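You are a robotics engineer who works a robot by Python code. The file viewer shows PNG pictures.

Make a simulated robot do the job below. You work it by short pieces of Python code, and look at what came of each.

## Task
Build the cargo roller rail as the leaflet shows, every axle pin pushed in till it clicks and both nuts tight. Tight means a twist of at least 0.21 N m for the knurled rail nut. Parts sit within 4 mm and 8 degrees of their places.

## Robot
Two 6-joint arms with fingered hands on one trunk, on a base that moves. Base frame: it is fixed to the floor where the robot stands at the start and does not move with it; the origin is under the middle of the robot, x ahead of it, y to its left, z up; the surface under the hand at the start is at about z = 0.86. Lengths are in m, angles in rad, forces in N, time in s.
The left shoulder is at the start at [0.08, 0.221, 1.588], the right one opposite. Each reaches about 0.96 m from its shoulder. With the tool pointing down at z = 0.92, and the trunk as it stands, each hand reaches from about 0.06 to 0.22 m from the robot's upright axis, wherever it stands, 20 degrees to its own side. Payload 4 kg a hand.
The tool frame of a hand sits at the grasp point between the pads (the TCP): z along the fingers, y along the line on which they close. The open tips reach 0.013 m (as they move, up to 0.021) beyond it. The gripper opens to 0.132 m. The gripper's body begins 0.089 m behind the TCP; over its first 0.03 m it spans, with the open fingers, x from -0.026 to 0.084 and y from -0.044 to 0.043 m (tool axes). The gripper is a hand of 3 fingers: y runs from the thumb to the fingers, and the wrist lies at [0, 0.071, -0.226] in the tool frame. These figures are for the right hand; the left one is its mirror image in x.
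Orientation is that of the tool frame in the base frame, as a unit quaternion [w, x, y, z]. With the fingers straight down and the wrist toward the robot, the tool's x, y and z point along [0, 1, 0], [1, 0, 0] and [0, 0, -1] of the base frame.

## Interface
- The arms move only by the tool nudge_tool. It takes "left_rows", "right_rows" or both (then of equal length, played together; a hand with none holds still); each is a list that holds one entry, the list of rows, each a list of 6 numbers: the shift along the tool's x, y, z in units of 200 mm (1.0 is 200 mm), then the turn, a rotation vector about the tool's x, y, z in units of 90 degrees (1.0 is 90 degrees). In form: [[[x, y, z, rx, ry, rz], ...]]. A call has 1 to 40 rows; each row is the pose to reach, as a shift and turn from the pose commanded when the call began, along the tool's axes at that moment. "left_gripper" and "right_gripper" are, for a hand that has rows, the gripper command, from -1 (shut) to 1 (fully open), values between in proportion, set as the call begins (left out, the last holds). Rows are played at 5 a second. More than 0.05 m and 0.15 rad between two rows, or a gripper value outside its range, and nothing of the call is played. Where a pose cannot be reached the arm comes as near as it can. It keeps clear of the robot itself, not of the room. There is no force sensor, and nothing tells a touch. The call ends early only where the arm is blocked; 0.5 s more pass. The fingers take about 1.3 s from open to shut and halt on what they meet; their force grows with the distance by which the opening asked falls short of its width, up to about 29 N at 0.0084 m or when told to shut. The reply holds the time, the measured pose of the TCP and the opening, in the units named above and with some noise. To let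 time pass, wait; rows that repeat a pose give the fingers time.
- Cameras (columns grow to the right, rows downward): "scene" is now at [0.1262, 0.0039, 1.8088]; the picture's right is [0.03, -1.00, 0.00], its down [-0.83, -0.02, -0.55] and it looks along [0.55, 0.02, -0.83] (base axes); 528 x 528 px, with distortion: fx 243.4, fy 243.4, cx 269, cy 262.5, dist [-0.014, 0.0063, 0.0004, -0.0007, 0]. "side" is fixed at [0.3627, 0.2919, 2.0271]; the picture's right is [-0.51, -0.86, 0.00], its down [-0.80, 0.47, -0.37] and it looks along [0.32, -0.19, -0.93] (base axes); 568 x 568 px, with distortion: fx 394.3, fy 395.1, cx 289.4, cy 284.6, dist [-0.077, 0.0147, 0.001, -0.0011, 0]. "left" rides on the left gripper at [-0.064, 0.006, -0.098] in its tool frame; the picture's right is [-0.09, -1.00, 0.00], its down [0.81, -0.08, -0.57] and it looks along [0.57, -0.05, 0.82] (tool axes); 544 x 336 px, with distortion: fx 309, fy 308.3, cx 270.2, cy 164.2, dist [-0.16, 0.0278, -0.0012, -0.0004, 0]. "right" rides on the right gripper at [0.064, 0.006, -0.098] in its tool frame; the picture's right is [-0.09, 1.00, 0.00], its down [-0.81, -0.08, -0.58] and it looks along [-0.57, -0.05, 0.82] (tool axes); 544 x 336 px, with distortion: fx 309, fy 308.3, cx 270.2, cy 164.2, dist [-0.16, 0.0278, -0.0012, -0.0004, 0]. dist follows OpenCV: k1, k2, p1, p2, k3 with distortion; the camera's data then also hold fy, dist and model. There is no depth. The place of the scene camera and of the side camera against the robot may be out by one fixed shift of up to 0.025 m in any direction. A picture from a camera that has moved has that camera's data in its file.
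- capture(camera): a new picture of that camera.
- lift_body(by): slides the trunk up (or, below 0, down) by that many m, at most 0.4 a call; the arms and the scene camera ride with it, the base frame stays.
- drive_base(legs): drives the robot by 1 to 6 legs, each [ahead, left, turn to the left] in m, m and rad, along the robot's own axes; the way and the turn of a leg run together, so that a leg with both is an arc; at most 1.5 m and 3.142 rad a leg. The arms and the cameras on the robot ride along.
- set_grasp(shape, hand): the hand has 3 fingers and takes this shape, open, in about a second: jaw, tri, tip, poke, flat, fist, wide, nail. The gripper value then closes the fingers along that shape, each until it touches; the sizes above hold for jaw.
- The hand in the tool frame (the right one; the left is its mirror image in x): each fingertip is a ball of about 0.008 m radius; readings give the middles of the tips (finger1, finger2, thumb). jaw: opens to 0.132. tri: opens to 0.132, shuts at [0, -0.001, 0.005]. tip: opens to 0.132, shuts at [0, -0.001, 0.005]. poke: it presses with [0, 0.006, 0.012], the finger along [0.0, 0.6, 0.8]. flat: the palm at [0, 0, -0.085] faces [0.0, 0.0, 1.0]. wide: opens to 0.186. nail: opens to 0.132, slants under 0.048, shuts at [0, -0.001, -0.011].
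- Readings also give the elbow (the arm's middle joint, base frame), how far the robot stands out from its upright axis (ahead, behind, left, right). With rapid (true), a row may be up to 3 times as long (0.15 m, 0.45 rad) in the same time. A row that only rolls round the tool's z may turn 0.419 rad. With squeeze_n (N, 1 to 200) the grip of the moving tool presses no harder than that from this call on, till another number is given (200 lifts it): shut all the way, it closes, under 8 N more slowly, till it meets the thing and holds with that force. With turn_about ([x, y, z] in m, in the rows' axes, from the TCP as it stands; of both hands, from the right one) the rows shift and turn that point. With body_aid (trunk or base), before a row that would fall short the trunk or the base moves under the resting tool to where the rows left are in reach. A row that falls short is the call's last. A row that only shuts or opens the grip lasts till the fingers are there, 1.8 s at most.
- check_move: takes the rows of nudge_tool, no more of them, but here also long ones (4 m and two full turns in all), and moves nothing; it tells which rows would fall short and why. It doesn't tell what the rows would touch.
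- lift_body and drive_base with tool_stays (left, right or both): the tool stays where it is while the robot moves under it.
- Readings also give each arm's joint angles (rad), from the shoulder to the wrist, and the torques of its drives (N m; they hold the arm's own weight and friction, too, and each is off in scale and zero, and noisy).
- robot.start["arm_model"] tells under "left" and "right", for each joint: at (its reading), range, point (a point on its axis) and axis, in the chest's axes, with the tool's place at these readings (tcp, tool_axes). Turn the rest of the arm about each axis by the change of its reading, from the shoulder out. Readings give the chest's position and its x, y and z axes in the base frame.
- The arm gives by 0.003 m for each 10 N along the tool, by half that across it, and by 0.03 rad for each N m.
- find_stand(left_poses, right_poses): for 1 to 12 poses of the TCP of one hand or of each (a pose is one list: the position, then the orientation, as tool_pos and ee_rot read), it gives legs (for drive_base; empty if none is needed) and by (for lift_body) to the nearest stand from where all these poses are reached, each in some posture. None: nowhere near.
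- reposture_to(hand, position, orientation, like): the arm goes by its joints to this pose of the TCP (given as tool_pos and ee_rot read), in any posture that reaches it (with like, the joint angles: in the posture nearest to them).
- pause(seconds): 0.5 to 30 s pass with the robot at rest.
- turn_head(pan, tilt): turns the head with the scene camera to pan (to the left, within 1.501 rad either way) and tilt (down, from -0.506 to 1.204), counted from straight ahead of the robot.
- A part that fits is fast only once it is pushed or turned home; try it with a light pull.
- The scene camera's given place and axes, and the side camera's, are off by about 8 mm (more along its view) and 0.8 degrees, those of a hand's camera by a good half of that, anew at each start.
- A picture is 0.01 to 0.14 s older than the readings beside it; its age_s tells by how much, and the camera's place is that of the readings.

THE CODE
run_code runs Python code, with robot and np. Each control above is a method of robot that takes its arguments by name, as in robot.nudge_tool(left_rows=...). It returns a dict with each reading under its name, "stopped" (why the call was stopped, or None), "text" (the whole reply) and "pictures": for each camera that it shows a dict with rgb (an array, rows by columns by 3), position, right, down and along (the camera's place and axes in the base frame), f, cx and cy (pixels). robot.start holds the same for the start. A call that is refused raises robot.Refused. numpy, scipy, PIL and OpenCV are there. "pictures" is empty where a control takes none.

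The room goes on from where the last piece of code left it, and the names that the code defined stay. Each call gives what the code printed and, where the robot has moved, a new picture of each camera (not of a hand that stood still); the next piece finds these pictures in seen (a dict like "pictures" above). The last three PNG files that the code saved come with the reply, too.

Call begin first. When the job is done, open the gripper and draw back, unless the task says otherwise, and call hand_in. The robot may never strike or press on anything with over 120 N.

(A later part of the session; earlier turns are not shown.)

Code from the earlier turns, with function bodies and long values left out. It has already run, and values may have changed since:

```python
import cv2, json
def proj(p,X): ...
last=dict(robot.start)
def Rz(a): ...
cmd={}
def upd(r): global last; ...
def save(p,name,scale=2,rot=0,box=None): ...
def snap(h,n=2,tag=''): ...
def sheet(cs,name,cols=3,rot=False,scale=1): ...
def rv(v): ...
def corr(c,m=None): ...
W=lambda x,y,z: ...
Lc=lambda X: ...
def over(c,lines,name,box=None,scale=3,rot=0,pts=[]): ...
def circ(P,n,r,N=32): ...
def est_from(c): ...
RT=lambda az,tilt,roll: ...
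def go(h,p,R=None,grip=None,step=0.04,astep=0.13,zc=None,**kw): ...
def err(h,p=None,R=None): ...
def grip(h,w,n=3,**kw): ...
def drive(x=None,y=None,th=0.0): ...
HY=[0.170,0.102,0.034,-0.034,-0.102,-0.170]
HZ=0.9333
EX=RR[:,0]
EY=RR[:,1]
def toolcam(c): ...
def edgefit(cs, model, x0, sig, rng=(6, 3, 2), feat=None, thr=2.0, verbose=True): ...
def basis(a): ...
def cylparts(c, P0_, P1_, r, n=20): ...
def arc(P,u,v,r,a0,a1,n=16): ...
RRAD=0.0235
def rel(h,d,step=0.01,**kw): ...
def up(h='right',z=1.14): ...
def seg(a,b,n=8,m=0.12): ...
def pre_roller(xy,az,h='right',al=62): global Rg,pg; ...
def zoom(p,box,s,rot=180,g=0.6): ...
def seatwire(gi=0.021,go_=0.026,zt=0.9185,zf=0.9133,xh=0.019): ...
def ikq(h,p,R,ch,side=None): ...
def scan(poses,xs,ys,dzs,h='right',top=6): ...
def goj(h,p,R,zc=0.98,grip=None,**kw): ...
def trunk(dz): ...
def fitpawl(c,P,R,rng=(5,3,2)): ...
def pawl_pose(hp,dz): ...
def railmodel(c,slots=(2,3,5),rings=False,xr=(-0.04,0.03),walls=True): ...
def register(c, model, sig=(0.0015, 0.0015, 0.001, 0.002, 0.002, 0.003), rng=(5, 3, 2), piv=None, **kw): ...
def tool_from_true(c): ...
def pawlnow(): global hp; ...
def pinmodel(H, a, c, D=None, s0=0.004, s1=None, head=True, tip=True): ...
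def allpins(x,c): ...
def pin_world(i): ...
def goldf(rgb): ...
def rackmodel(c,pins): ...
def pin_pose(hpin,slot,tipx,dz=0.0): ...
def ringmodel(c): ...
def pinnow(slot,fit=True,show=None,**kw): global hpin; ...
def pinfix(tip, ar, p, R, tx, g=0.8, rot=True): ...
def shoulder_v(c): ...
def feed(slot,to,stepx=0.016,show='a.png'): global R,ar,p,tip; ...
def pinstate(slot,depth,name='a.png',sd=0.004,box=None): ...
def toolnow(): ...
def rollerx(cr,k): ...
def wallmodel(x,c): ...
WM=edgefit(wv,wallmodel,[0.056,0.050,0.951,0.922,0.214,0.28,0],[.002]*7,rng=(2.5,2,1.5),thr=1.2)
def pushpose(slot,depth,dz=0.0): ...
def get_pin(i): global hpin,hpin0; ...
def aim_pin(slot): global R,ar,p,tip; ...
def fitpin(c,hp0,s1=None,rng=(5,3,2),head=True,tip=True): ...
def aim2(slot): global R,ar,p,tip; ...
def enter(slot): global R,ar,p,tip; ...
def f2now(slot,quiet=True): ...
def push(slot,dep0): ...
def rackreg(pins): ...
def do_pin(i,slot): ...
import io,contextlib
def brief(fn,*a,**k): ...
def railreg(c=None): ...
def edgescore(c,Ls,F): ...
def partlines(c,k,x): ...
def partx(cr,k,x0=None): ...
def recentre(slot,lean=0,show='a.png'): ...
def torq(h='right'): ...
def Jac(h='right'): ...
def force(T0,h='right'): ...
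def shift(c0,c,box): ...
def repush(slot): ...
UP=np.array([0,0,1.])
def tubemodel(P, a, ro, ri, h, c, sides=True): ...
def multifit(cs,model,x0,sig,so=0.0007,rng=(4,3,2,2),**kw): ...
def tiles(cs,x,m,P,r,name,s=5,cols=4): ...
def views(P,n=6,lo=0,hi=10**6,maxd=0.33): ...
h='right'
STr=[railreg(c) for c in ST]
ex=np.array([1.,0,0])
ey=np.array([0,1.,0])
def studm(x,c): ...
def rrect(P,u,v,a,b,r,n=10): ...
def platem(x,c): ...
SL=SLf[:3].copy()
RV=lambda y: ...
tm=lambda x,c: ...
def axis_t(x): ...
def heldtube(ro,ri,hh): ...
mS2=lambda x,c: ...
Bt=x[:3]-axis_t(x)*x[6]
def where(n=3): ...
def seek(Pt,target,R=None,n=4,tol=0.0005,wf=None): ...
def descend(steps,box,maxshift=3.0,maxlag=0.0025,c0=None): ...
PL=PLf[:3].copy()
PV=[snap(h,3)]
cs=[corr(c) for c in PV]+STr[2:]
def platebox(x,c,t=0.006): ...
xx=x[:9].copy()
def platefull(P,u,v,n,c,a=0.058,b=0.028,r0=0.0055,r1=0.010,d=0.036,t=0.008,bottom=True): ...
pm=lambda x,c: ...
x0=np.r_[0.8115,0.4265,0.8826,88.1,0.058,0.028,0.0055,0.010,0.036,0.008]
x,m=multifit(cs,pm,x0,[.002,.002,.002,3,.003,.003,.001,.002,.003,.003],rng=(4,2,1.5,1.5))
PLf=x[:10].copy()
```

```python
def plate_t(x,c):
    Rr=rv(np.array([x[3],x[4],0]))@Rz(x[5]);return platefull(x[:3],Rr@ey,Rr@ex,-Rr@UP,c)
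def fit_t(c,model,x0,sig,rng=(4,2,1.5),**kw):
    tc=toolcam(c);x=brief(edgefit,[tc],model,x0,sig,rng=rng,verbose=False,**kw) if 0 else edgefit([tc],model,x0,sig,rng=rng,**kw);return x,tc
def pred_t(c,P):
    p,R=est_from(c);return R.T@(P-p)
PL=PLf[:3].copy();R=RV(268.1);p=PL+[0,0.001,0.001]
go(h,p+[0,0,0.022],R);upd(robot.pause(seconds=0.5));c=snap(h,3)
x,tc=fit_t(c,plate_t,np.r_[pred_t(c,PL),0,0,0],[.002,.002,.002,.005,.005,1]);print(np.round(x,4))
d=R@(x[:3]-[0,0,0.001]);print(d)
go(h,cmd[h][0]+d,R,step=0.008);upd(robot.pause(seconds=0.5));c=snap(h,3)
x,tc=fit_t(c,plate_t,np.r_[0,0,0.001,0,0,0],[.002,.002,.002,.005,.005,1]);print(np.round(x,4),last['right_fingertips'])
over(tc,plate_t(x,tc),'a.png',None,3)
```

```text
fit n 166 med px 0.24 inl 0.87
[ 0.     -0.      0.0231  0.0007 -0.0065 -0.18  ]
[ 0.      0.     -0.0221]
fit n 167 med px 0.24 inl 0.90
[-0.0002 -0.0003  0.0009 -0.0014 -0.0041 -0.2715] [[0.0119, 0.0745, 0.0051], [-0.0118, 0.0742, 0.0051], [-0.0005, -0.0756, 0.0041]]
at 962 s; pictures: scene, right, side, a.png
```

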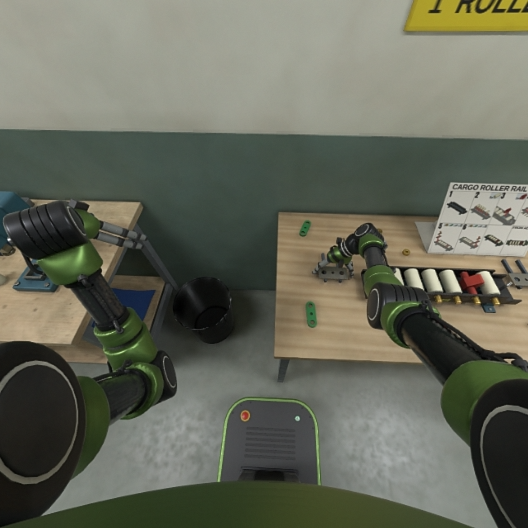

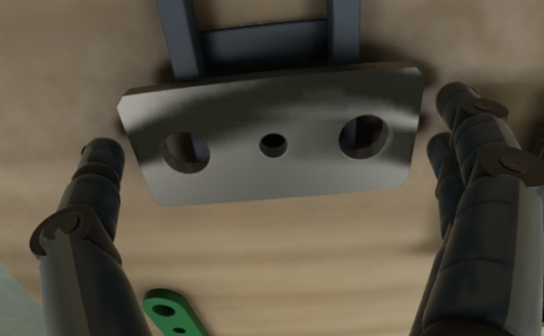

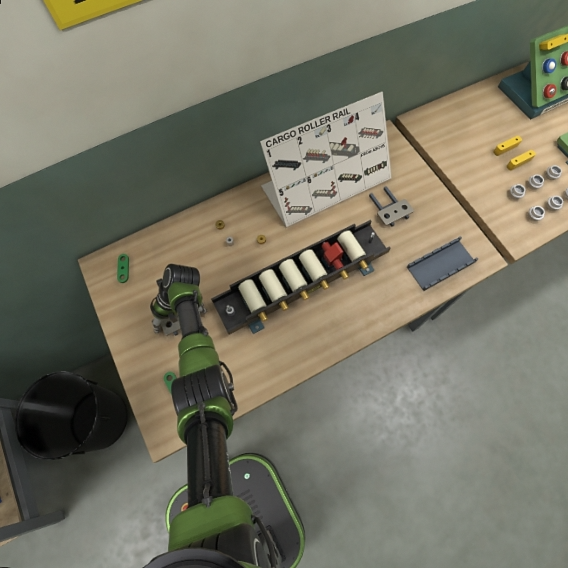

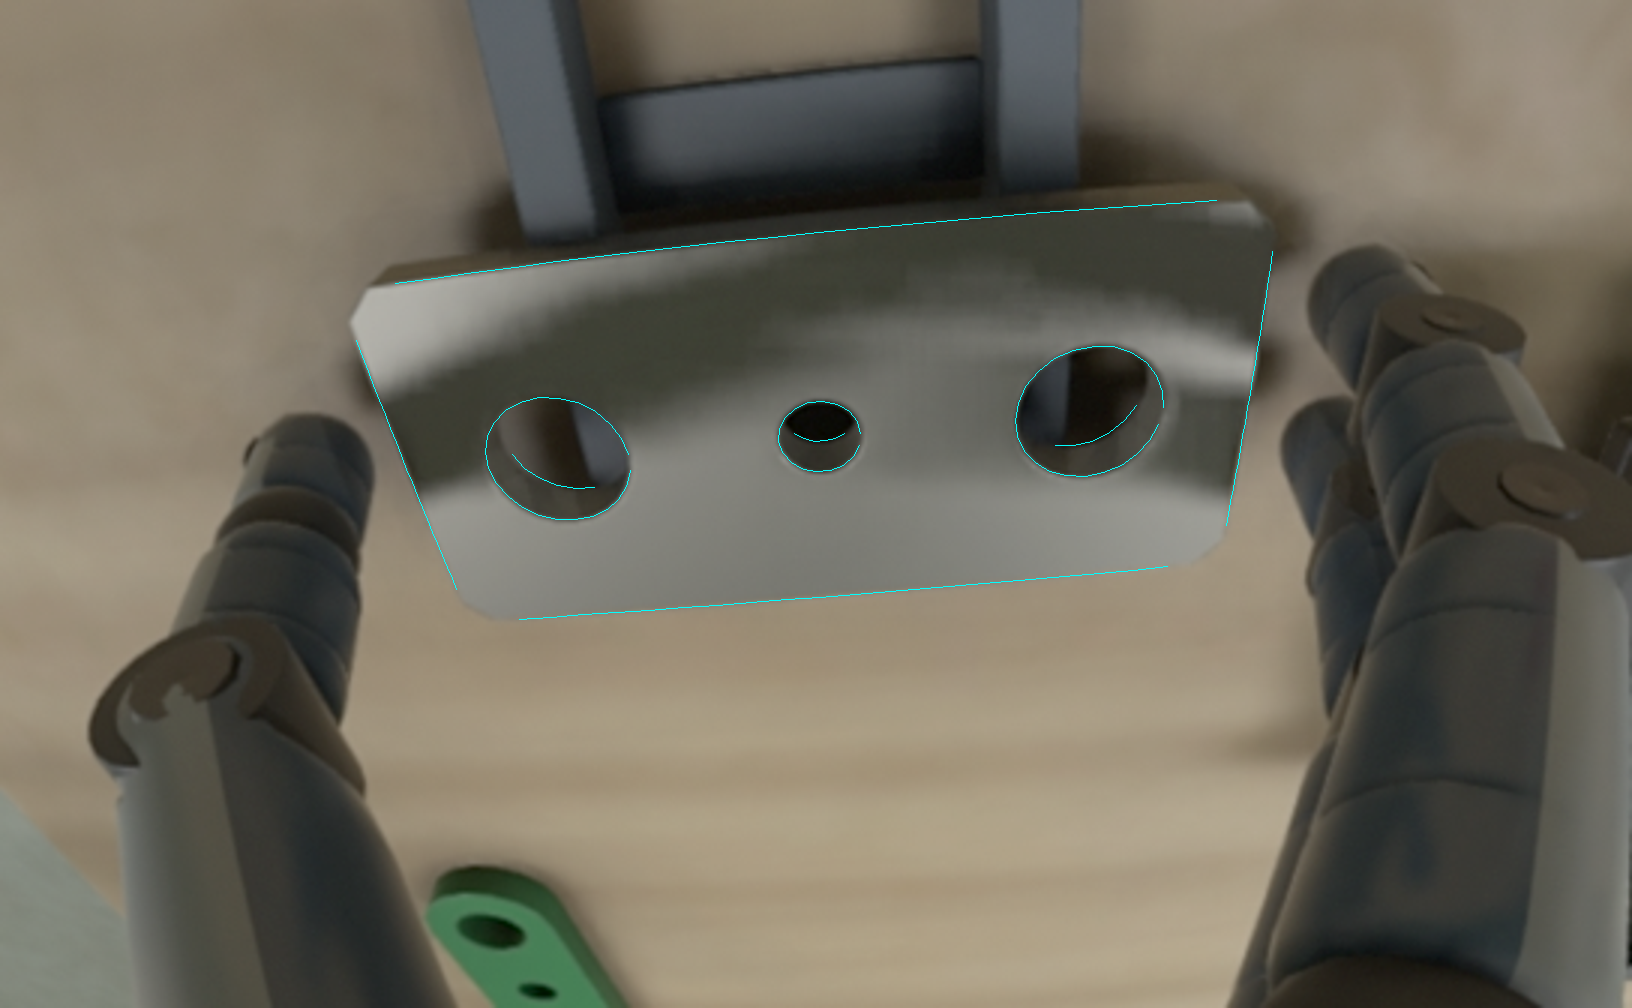

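```python
rel(h,[0,0,-0.001]);T0=torq()
print(grip(h,0.0,6,squeeze_n=7));print(grip(h,0.0,4,squeeze_n=22),last['right_fingertips'])
c=snap(h,2);x,tc=fit_t(c,plate_t,np.r_[0,0,0.0,0,0,0],[.002,.002,.002,.02,.02,2]);print(np.round(x,4))
rel(h,[0,0,0.016],step=0.004);upd(robot.pause(seconds=0.5));print(force(T0))
c=snap(h,3);x,tc=fit_t(c,plate_t,x,[.002,.002,.002,.03,.05,2]);print(np.round(x,4),last['right_fingertips'],last['right_grip_width'])
over(tc,plate_t(x,tc),'a.png',None,3)
```

```text
0.1112
0.1095 [[0.0124, 0.0643, 0.0055], [-0.0118, 0.0642, 0.0061], [0.0002, -0.0633, 0.0036]]
fit n 158 med px 0.25 inl 0.88
[-0.0006  0.0008 -0.0007  0.0004 -0.0041 -0.4784]
[-0.4128 -0.2547  1.5685]
fit n 146 med px 0.31 inl 0.78
[-0.0007  0.0008 -0.0006  0.0081  0.0061 -0.0682] [[0.0124, 0.0643, 0.0055], [-0.0118, 0.0642, 0.0061], [0.0002, -0.0633, 0.0036]] 0.1095
at 967 s; pictures: scene, right, side, a.png
```

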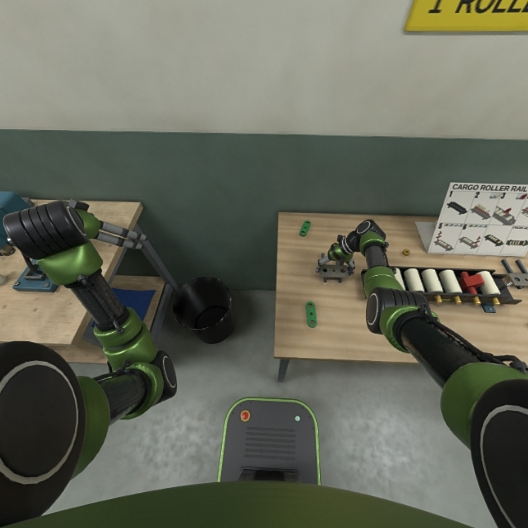

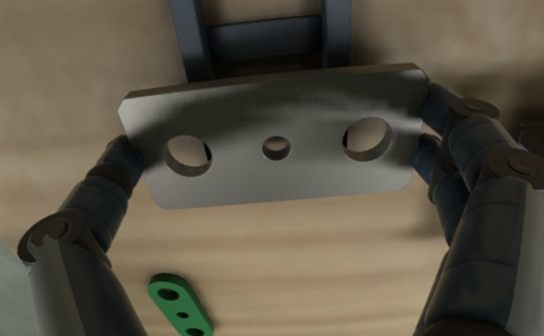

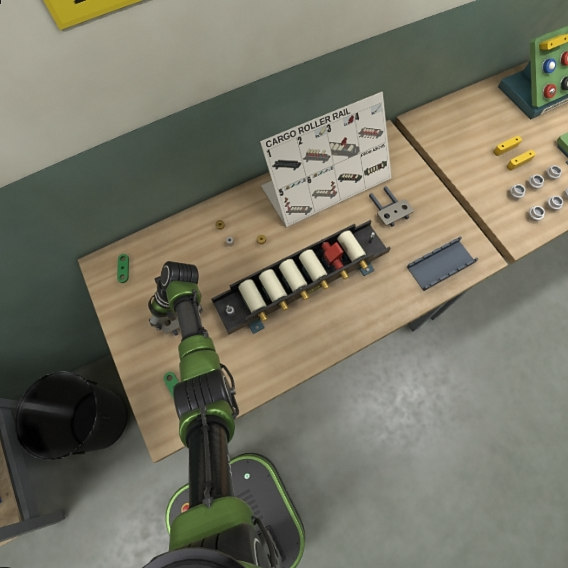

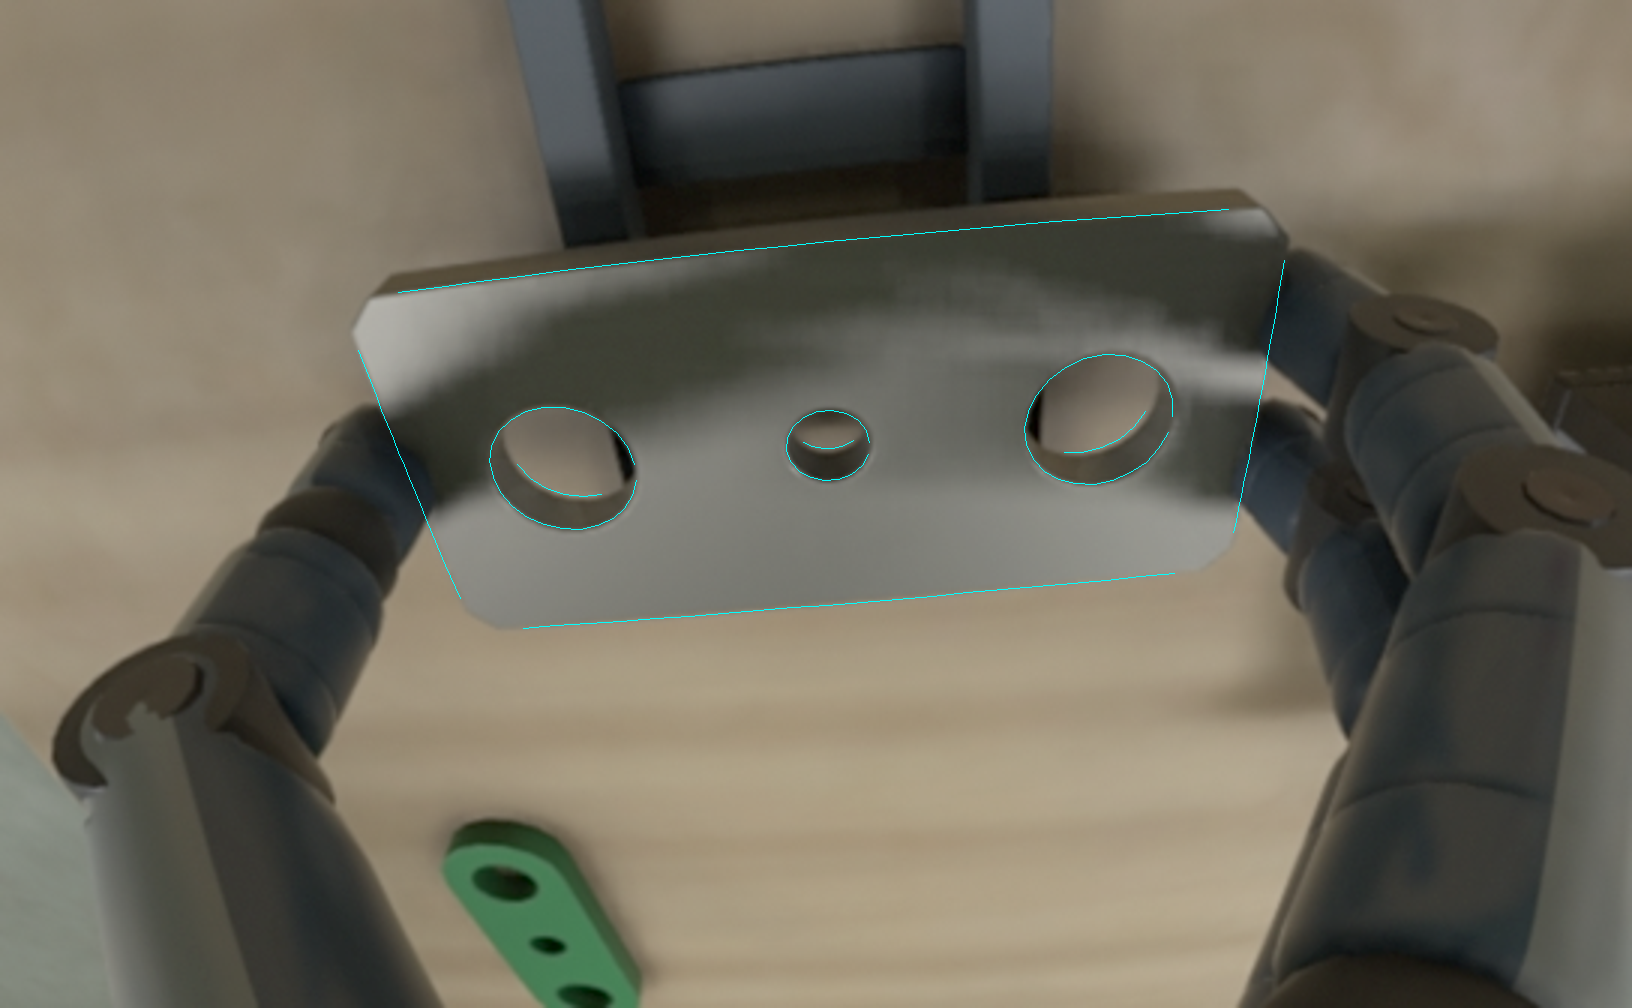

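```python
XP=x.copy()
go(h,np.r_[cmd[h][0][:2],1.02],R,step=0.02)
go(h,np.r_[0.78,0.35,1.03],RV(225),step=0.02,astep=0.09)
R=RV(178.15);go(h,np.r_[SL[:2],1.03],R,step=0.02,astep=0.09);upd(robot.pause(seconds=0.5));err(h)
c=snap(h,3);x,tc=fit_t(c,plate_t,XP,[.002,.002,.002,.03,.05,2]);print(np.round(x,4));XP=x.copy()
cr=corr(c)
over(cr,wallmodel(WM,cr)+[circ(SL,UP,0.004)],'a.png',None,3)
```

```text
right at [0.7466 0.2814 1.0306] err mm [-0.5 -0.9  0.6] deg [-0.16 -0.48 -0.06] w 0.1094 q [ 0.35  0.24  0.    1.7   0.23 -1.26  2.8 ]
fit n 160 med px 0.29 inl 0.66
[-0.0005  0.0007 -0.0006  0.0063  0.0025 -0.2535]
at 974 s; pictures: scene, right, side, a.png
```

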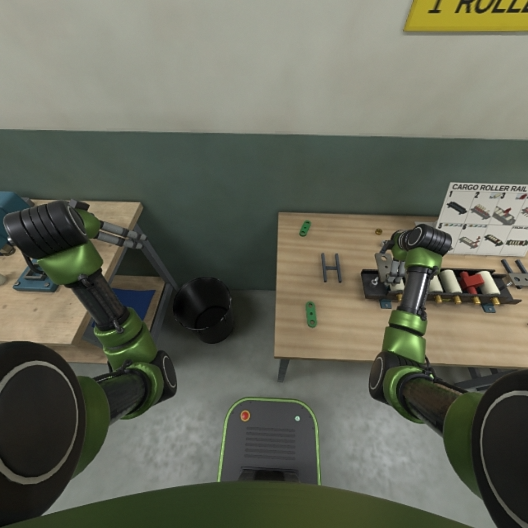

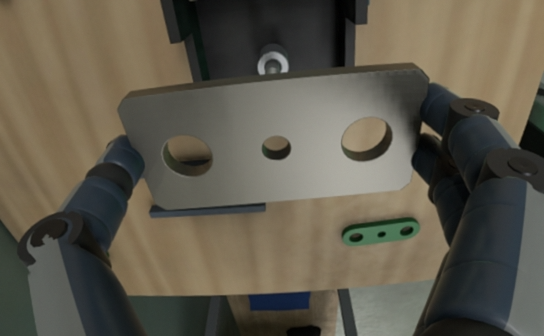

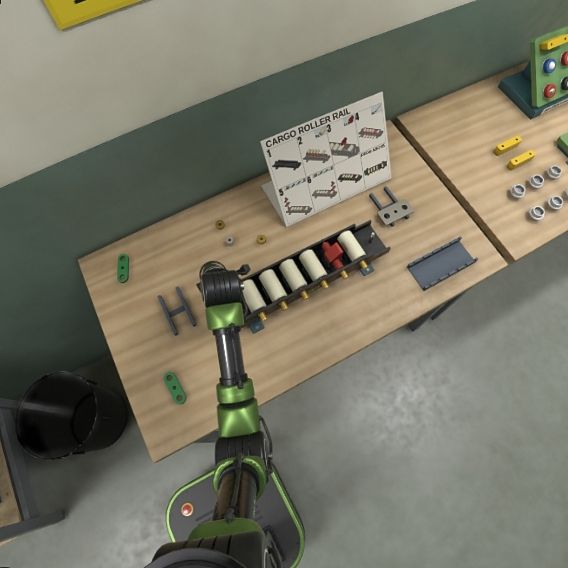

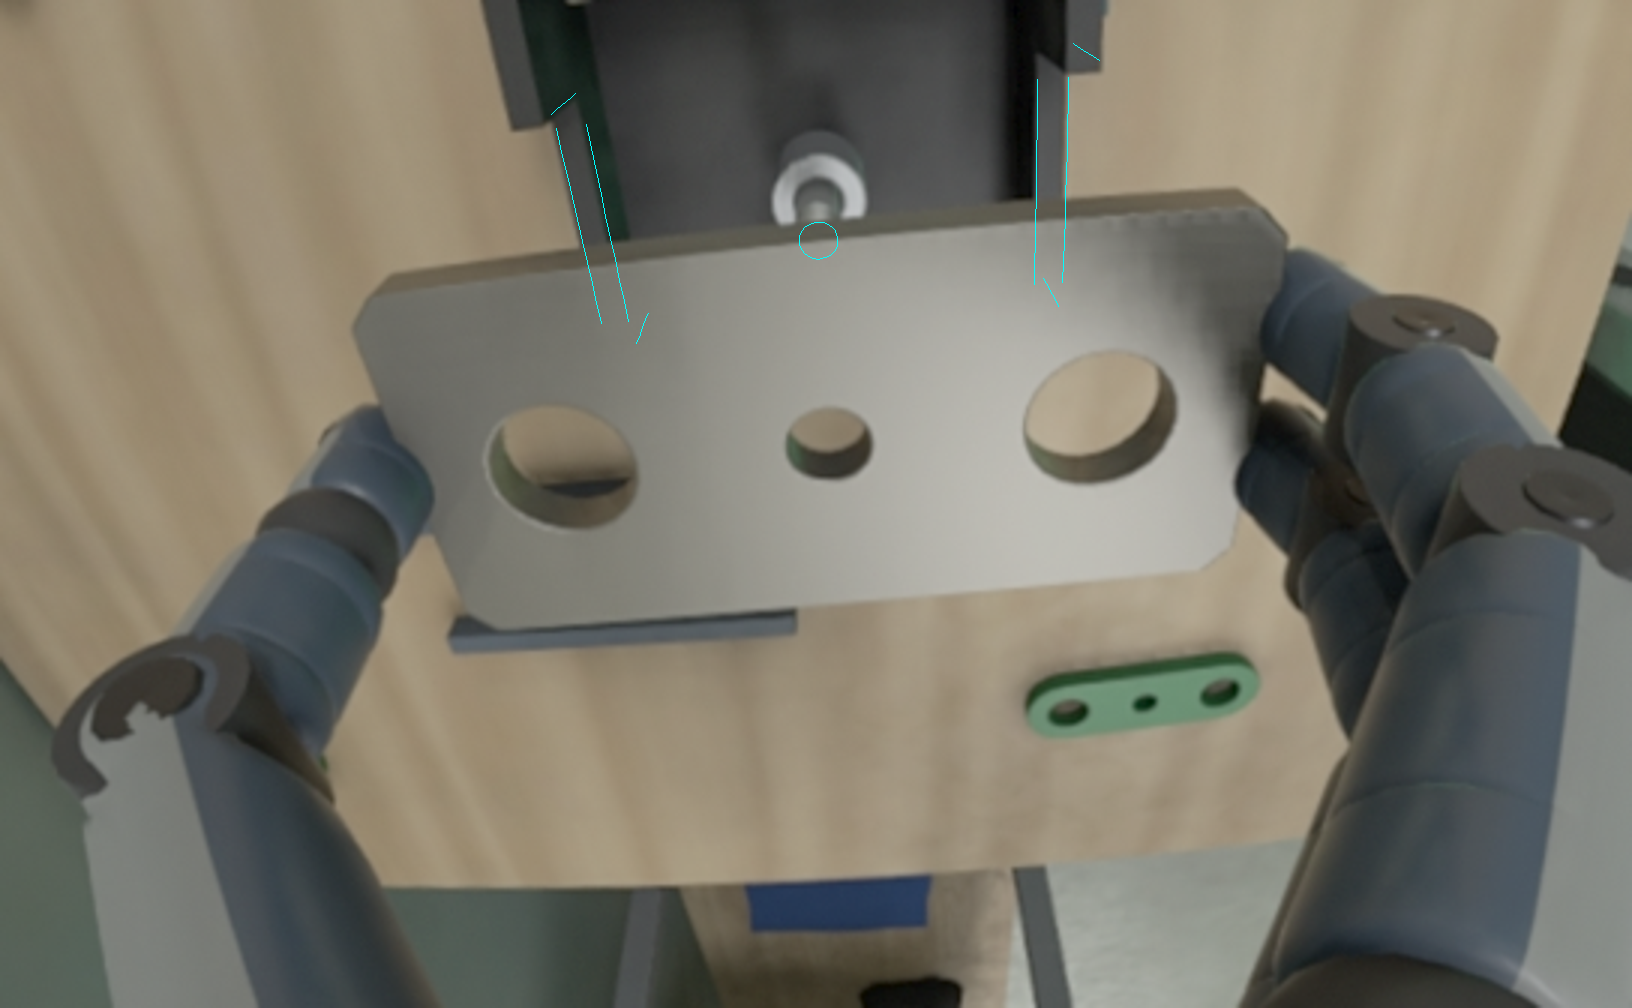

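```python
from matplotlib.path import Path as MPath
def endmodel(c,sg=1,low=True):
    xo,xi,zt,zl,ys,ye,xc=WM;L=[];C=Lc(c['position'])
    for s in(-1,1):
        for xx in(xo,xi):
            L.append(seg(W(xc+s*xx,sg*0.05,zt),W(xc+s*xx,sg*ys,zt),80,0.005))
            if low: L.append(seg(W(xc+s*xx,sg*ys,zl),W(xc+s*xx,sg*ye,zl),24,0.04))
        L.append(seg(W(xc+s*xi,sg*ys,zt),W(xc+s*xo,sg*ys,zt),8,0.2))
        if low: L.append(seg(W(xc+s*xi,sg*ye,zl),W(xc+s*xo,sg*ye,zl),6,0.2))
        if (C[0]-s*xi)*s<0: L.append(seg(W(xc+s*xi,sg*ys,zl),W(xc+s*xi,sg*ys,zt),12,0.1))
    if low: L.append(seg(W(-0.045,sg*ye,0.8942),W(0.045,sg*ye,0.8942),14,0.02))
    for k in((0,1) if sg>0 else (5,)): L+=cylparts(c,W(-0.036,HY[k],HZ),W(0.03,HY[k],HZ),RRAD,20)[0]
    return L
def masked(L,c,polys):
    out=[]
    for A in L:
        A=np.array(A);ok=((A-c['position'])@np.array(c['along']))>0.03;uv=proj(c,A)
        ok&=(uv[:,0]>4)&(uv[:,0]<539)&(uv[:,1]>4)&(uv[:,1]<331)
        ok&=((A-c['position'])@np.array(c['along']))/np.linalg.norm(A-c['position'],axis=1)>0.6
        for pl in polys: ok&=~pl.contains_points(uv)
        i=0
        while i<len(A):
            j=i
            while j<len(A) and ok[j]: j+=1
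            if j-i>=3: out.append(A[i:j])
            i=j+1
    return out
PM=[MPath(np.array([(330,320),(380,255),(1250,170),(1310,225),(1520,290),(1632,430),(1632,1008),(1150,1008),(1200,600),(470,650),(420,1008),(0,1008),(30,700),(290,420),(360,390)])/3)]
def mkwhere(sg,polys,low=True):
    def wf(n=3):
        c=snap('right',n);cr=register(corr(c),lambda cc:masked(endmodel(cc,sg,low),cc,polys),sig=(.0015,.0015,.0007,.001,.001,.002),rng=(4,2,2),verbose=False);p,R=tool_from_true(cr);return p,R,cr
    return wf
wf=mkwhere(1,PM)
Rr=rv(np.array([XP[3],XP[4],0]))@Rz(XP[5]);Bt=XP[:3]+Rr@UP*0.008;print(Bt)
p,Rm,cr=seek(Bt,SL+UP*0.02,R,wf=wf,n=2)
p,Rm,cr=seek(Bt,SL+UP*0.004,R,wf=wf,n=4)
over(cr,masked(endmodel(cr),cr,PM)+[circ(SL,UP,0.004)],'a.png',None,3)
```

```text
Traceback (most recent call last):
  File "code116", line 2, in <module>
    from matplotlib.path import Path as MPath
ModuleNotFoundError: No module named 'matplotlib'
at 974 s; pictures: none, as the robot has not moved
```

```python
class MPath:
    def __init__(s,P): s.P=np.array(P,np.float32)
    def contains_points(s,uv): return np.array([cv2.pointPolygonTest(s.P,(float(a),float(b)),False)>=0 for a,b in np.clip(np.nan_to_num(uv),-1e4,1e4)])
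def endmodel(c,sg=1,low=True):
    xo,xi,zt,zl,ys,ye,xc=WM;L=[];C=Lc(c['position'])
    for s in(-1,1):
        for xx in(xo,xi):
            L.append(seg(W(xc+s*xx,sg*0.05,zt),W(xc+s*xx,sg*ys,zt),80,0.005))
            if low: L.append(seg(W(xc+s*xx,sg*ys,zl),W(xc+s*xx,sg*ye,zl),24,0.04))
        L.append(seg(W(xc+s*xi,sg*ys,zt),W(xc+s*xo,sg*ys,zt),8,0.2))
        if low: L.append(seg(W(xc+s*xi,sg*ye,zl),W(xc+s*xo,sg*ye,zl),6,0.2))
        if (C[0]-s*xi)*s<0: L.append(seg(W(xc+s*xi,sg*ys,zl),W(xc+s*xi,sg*ys,zt),12,0.1))
    if low: L.append(seg(W(-0.045,sg*ye,0.8942),W(0.045,sg*ye,0.8942),14,0.02))
    for k in((0,1) if sg>0 else (5,)): L+=cylparts(c,W(-0.036,HY[k],HZ),W(0.03,HY[k],HZ),RRAD,20)[0]
    return L
def masked(L,c,polys):
    out=[]
    for A in L:
        A=np.array(A);ok=((A-c['position'])@np.array(c['along']))>0.03;uv=proj(c,A)
        ok&=(uv[:,0]>4)&(uv[:,0]<539)&(uv[:,1]>4)&(uv[:,1]<331)
        ok&=((A-c['position'])@np.array(c['along']))/np.linalg.norm(A-c['position'],axis=1)>0.6
        for pl in polys: ok&=~pl.contains_points(uv)
        i=0
        while i<len(A):
            j=i
            while j<len(A) and ok[j]: j+=1
            if j-i>=3: out.append(A[i:j])
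            i=j+1
    return out
PM=[MPath(np.array([(330,320),(380,255),(1250,170),(1310,225),(1520,290),(1632,430),(1632,1008),(1150,1008),(1200,600),(470,650),(420,1008),(0,1008),(30,700),(290,420),(360,390)])/3)]
def mkwhere(sg,polys,low=True):
    def wf(n=3):
        c=snap('right',n);cr=register(corr(c),lambda cc:masked(endmodel(cc,sg,low),cc,polys),sig=(.0015,.0015,.0007,.001,.001,.002),rng=(4,2,2),verbose=False);p,R=tool_from_true(cr);return p,R,cr
    return wf
wf=mkwhere(1,PM)
Rr=rv(np.array([XP[3],XP[4],0]))@Rz(XP[5]);Bt=XP[:3]+Rr@UP*0.008;print(Bt)
p,Rm,cr=seek(Bt,SL+UP*0.02,R,wf=wf,n=2)
p,Rm,cr=seek(Bt,SL+UP*0.005,R,wf=wf,n=4)
over(cr,masked(endmodel(cr),cr,PM)+[circ(SL,UP,0.004)],'a.png',None,3)
```

```text
[-0.0005  0.0007  0.0074]
 reg mm [0.6 1.4 0.9] deg [-0.   -0.01 -0.07]
 seek err mm [  1.7   1.7 -51.6] deg [ 0.17  0.47 -0.03]
 reg mm [-0.4  1.4  0.4] deg [ 0.01  0.   -0.04]
 seek err mm [-1.1  0.  -0.2] deg [ 0.08 -0.07 -0.06]
 reg mm [-0.5  1.4  0.3] deg [ 0.   -0.   -0.03]
 seek err mm [ -1.    0.1 -15.2] deg [ 0.08 -0.08 -0.05]
 reg mm [-0.3  1.5  1.4] deg [ 0.   -0.01 -0.03]
 seek err mm [ 0.1  0.2 -0.2] deg [ 0.2  -0.06 -0.05]
at 978 s; pictures: scene, right, side, a.png
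```

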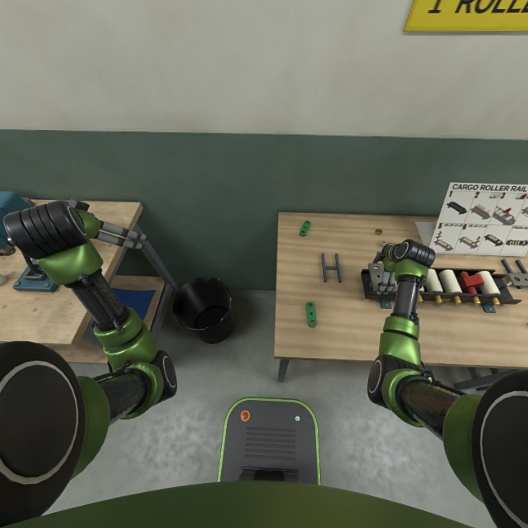

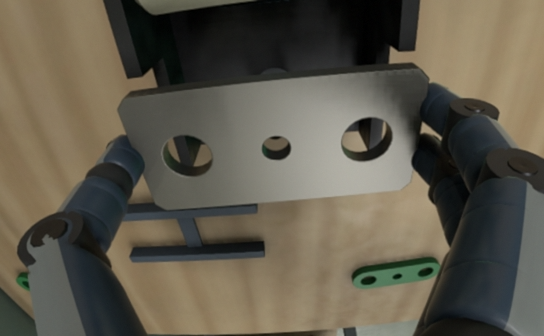

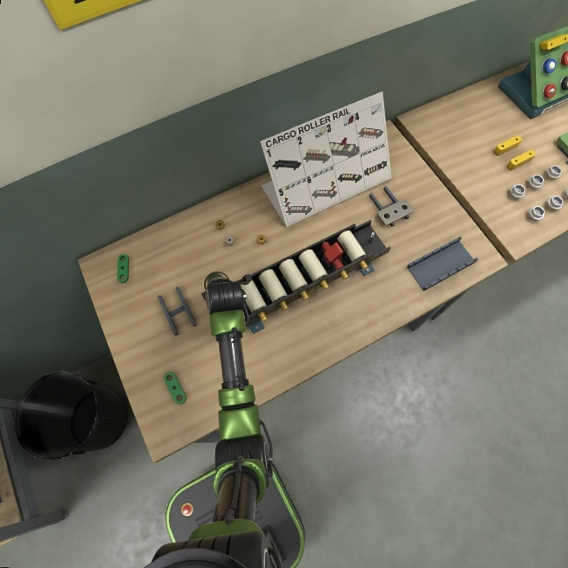

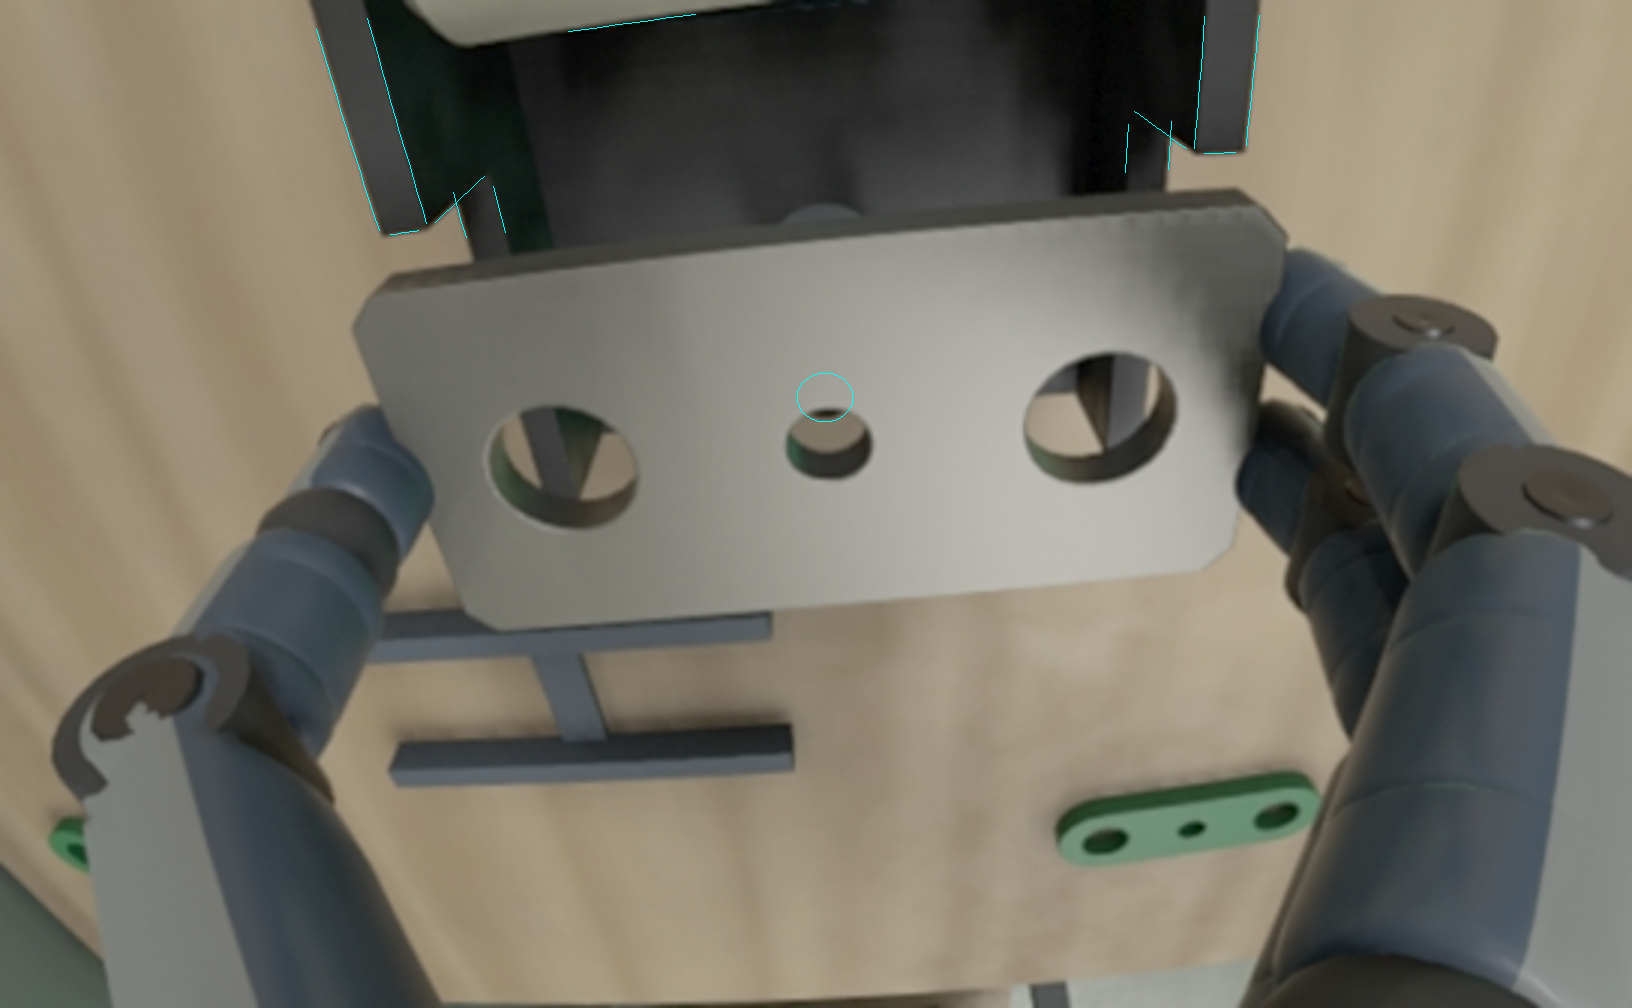

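```python
def lower(Pt,S,zs,wf,box,gain=0.6,maxshift=3,fmax=6):
    c0=snap(h,2);T0=torq();p,Rm,cr=brief(wf) if 0 else quiet(wf);B=p+Rm@Pt;out=[];zc=B[2]
    for z in zs:
        e=S-B;go(h,cmd[h][0]+np.r_[gain*e[:2],z-zc],step=0.003);zc=z
        p,Rm,cr=quiet(wf);B=p+Rm@Pt;sft=shift(c0,cr,box);F=force(T0);out.append(cr)
        print('want z %.4f is %.4f'%(z,B[2]),'off',np.round((B-S)[:2]*1000,1),'shift',sft,'F',np.round(F,1),'w',last['right_grip_width'])
        if np.linalg.norm(sft)>maxshift or F[2]<-fmax: print('halt');break
    return out
def quiet(fn,*a,**k):
    with contextlib.redirect_stdout(io.StringIO()): return fn(*a,**k)
o=lower(Bt,SL,[0.953,0.951,0.949,0.947,0.944,0.940],wf,(340,115,395,165))
sheet([dict(rgb=c['rgb'][100:180,230:320]) for c in o],'a.png',cols=3,scale=6)
```

```text
want z 0.9530 is 0.9531 off [-0.2  0.1] shift [0.11 0.19] F [ 0.8 -0.1 -0.4] w 0.1079
want z 0.9510 is 0.9518 off [-0.  -0.1] shift [0.08 0.19] F [ 1.  -0.2 -1.3] w 0.1079
want z 0.9490 is 0.9495 off [ 0.  -0.3] shift [0.07 0.18] F [ 0.8 -0.2 -0.9] w 0.1079
want z 0.9470 is 0.9476 off [0.3 0.5] shift [0.25 0.13] F [ 0.5  0.2 -0.4] w 0.1079
want z 0.9440 is 0.9440 off [-0.5  0.1] shift [-0.06  0.17] F [ 0.6 -0.2 -1.1] w 0.1079
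want z 0.9400 is 0.9408 off [0.7 0. ] shift [0.15 0.15] F [ 1.3 -0.1 -0.7] w 0.1079
at 982 s; pictures: scene, right, side, a.png
```

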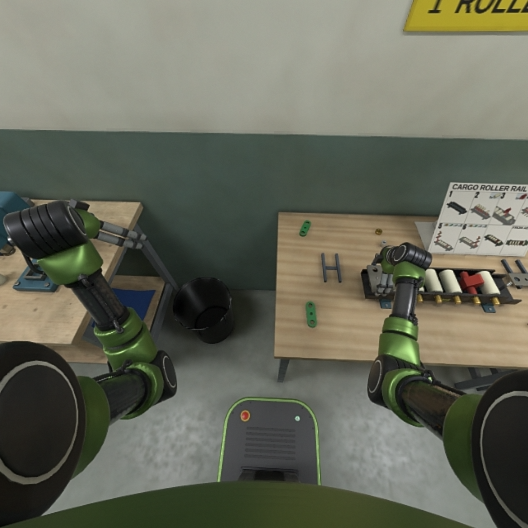

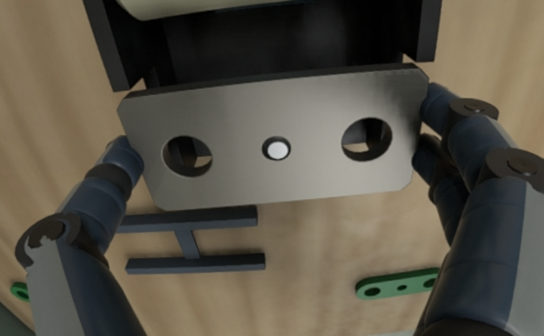

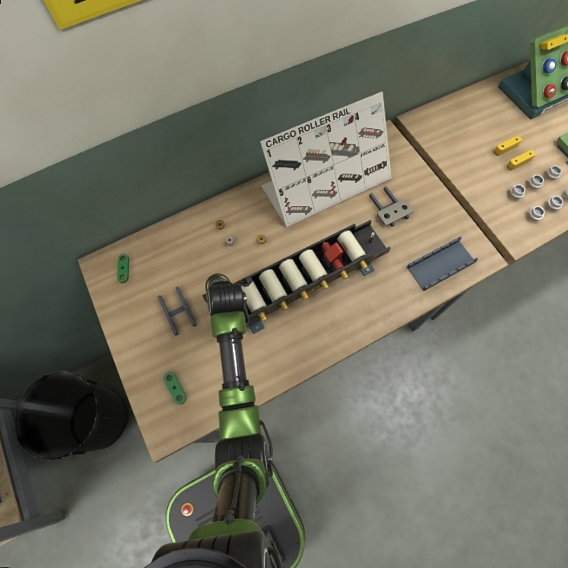

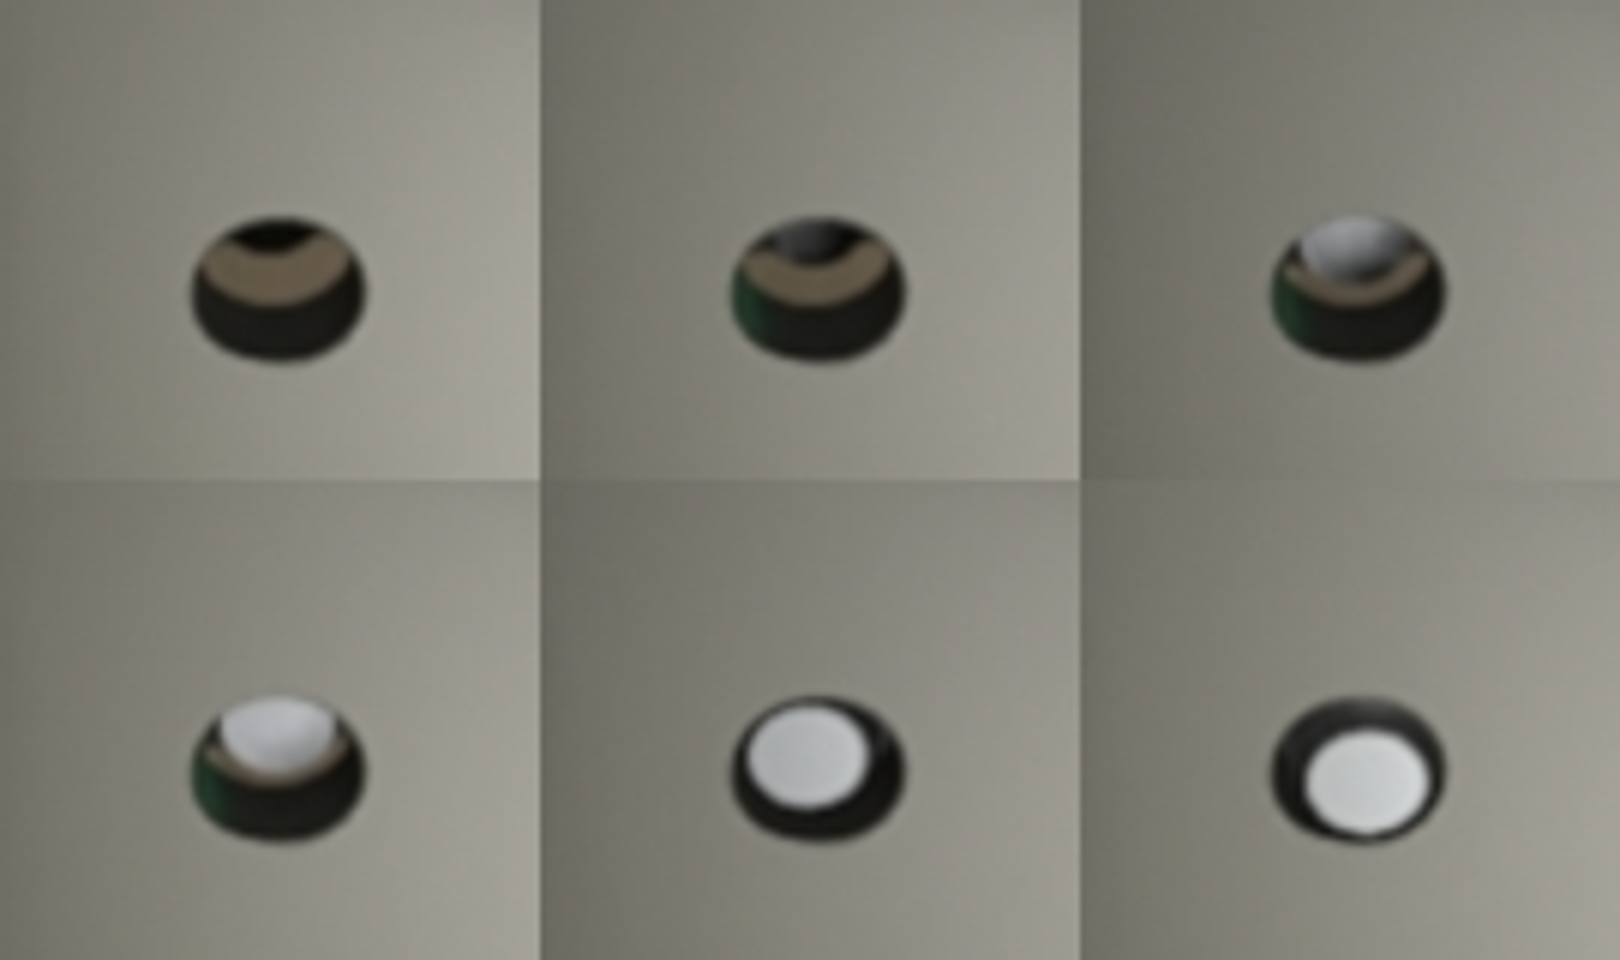

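```python
o=lower(Bt,SL,[0.935,0.930,0.926,0.9235,0.922,0.9205],wf,(340,115,395,165),gain=0.3,fmax=5)
print(last['right_fingertips'])
save(o[-1],'a.png',3)
```

```text
want z 0.9350 is 0.9355 off [ 0.8 -0.2] shift [0.22 0.14] F [ 0.8 -0.3 -2.9] w 0.1078
want z 0.9300 is 0.9294 off [0.1 0.4] shift [ 0.01 -0.11] F [-0.4 -0.  -0.4] w 0.1078
want z 0.9260 is 0.9254 off [0.4 0.2] shift [ 0.06 -0.08] F [-0.3 -0.2 -0.8] w 0.1078
want z 0.9235 is 0.9229 off [-0.   0.2] shift [-0.05 -0.03] F [-1.  -0.2 -0.3] w 0.1078
want z 0.9220 is 0.9212 off [-0.  0.] shift [-0.05 -0.09] F [-0.9 -0.3 -0.5] w 0.1078
want z 0.9205 is 0.9207 off [-0.  0.] shift [-0.   -0.05] F [-0.4 -0.6 -2.2] w 0.1078
[[0.0124, 0.0643, 0.0055], [-0.0113, 0.0637, 0.0049], [0.0002, -0.0633, 0.0036]]
at 986 s; pictures: scene, right, side, a.png
```

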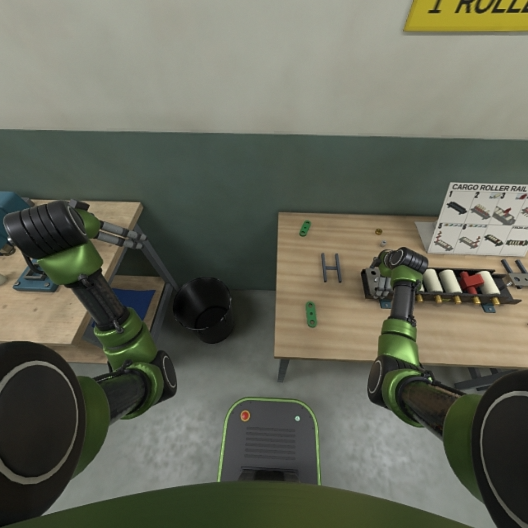

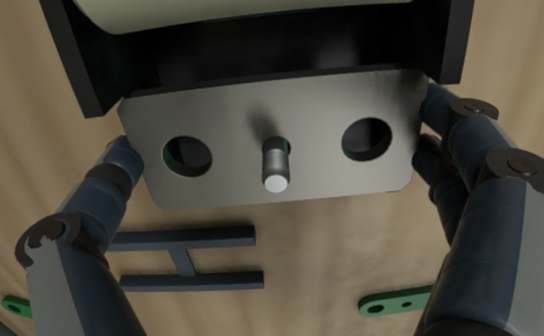

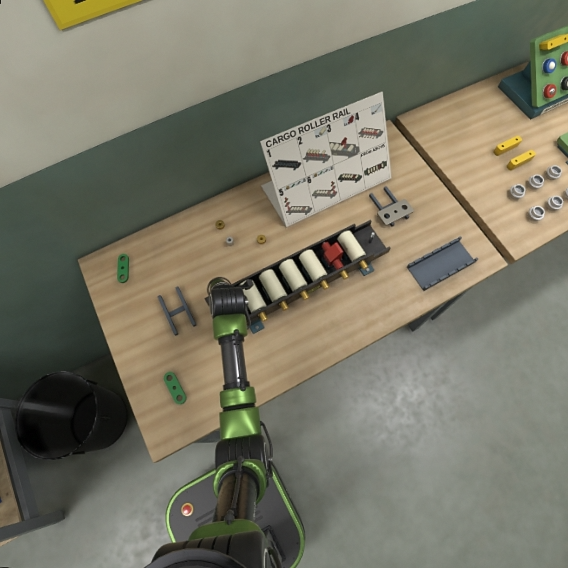

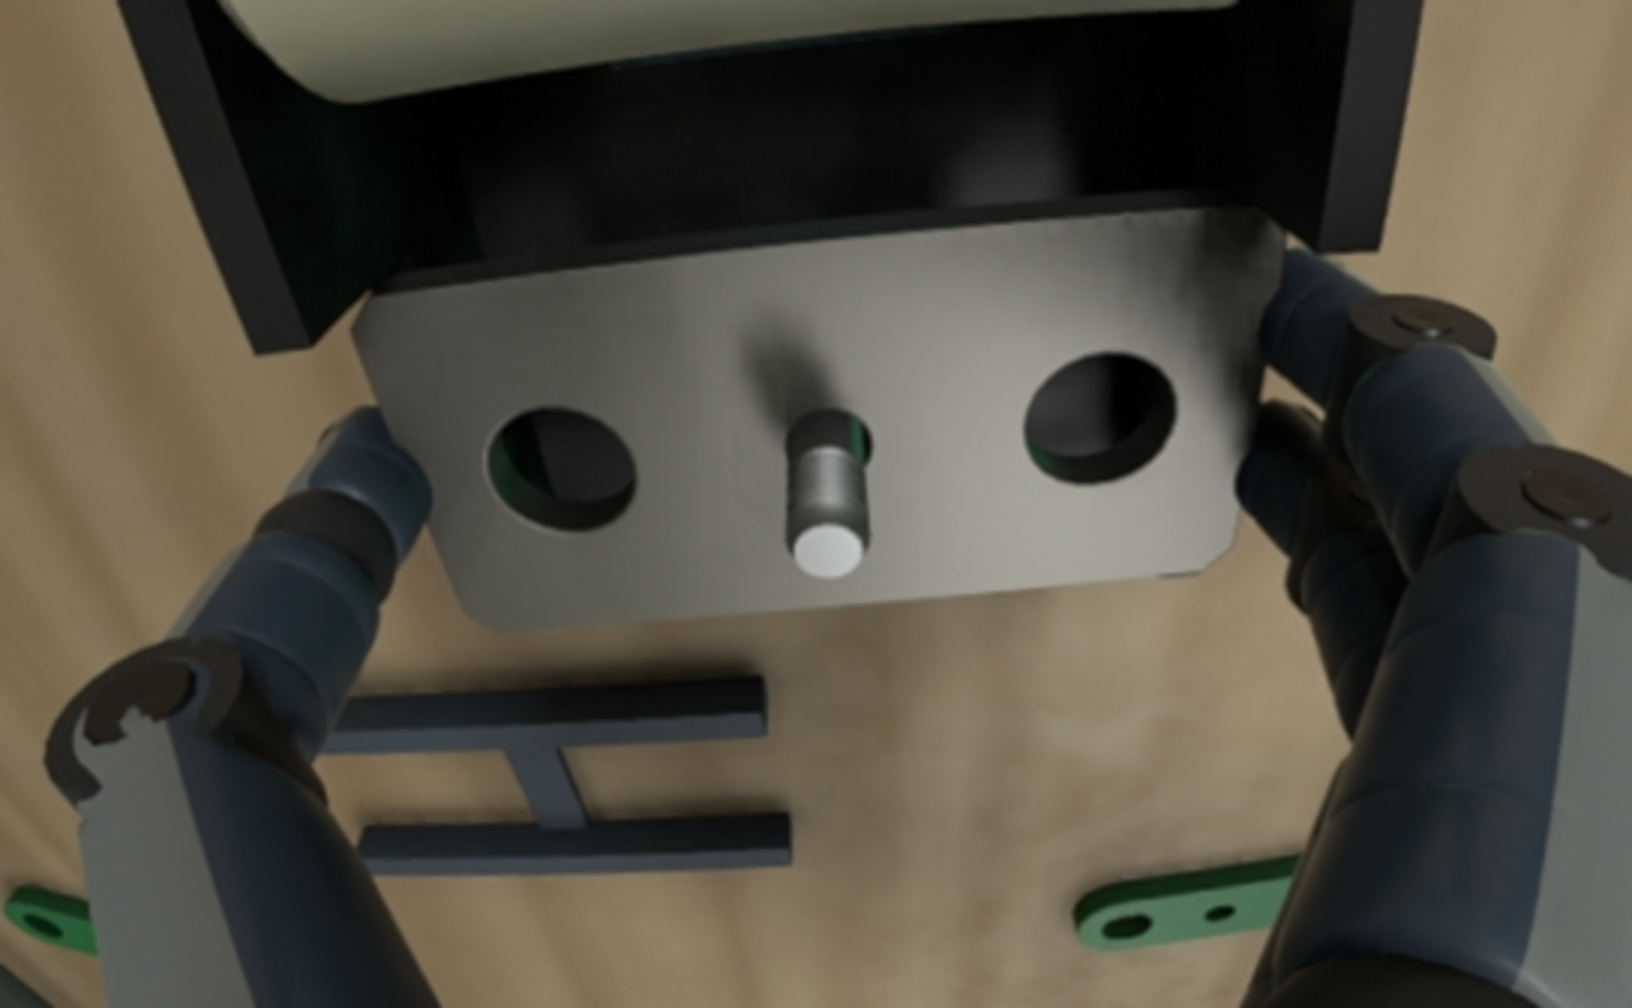

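```python
rel(h,[0,0,-0.0005]);print(grip(h,0.132,4))
rel(h,[0,0,0.06],step=0.012);upd(robot.pause(seconds=0.5))
FM=[MPath(np.array([(70,130),(130,130),(160,336),(20,336),(20,230)])),MPath(np.array([(430,75),(480,75),(544,140),(544,336),(395,336),(420,150)]))]
def platepose(cr,S):
    x=edgefit([cr],lambda x,c:platefull(x[:3],Rz(x[3])@EX,Rz(x[3])@EY,UP,c),np.r_[S[:2],0.9283,0],[.001,.001,.001,2],rng=(3,2,1.5));print('plate',np.round(Lc(x[:3]),4),'yaw %.2f'%x[3]);return x
p,Rm,cr=mkwhere(1,FM,False)();x=platepose(cr,SL)
over(cr,platefull(x[:3],Rz(x[3])@EX,Rz(x[3])@EY,UP,cr),'a.png',None,3)
```

```text
0.1316
 reg mm [0.2 1.8 1.4] deg [ 0.01 -0.    0.02]
fit n 162 med px 0.25 inl 0.86
plate [-0.      0.2446  0.9284] yaw 0.31
at 991 s; pictures: scene, right, side, a.png
```

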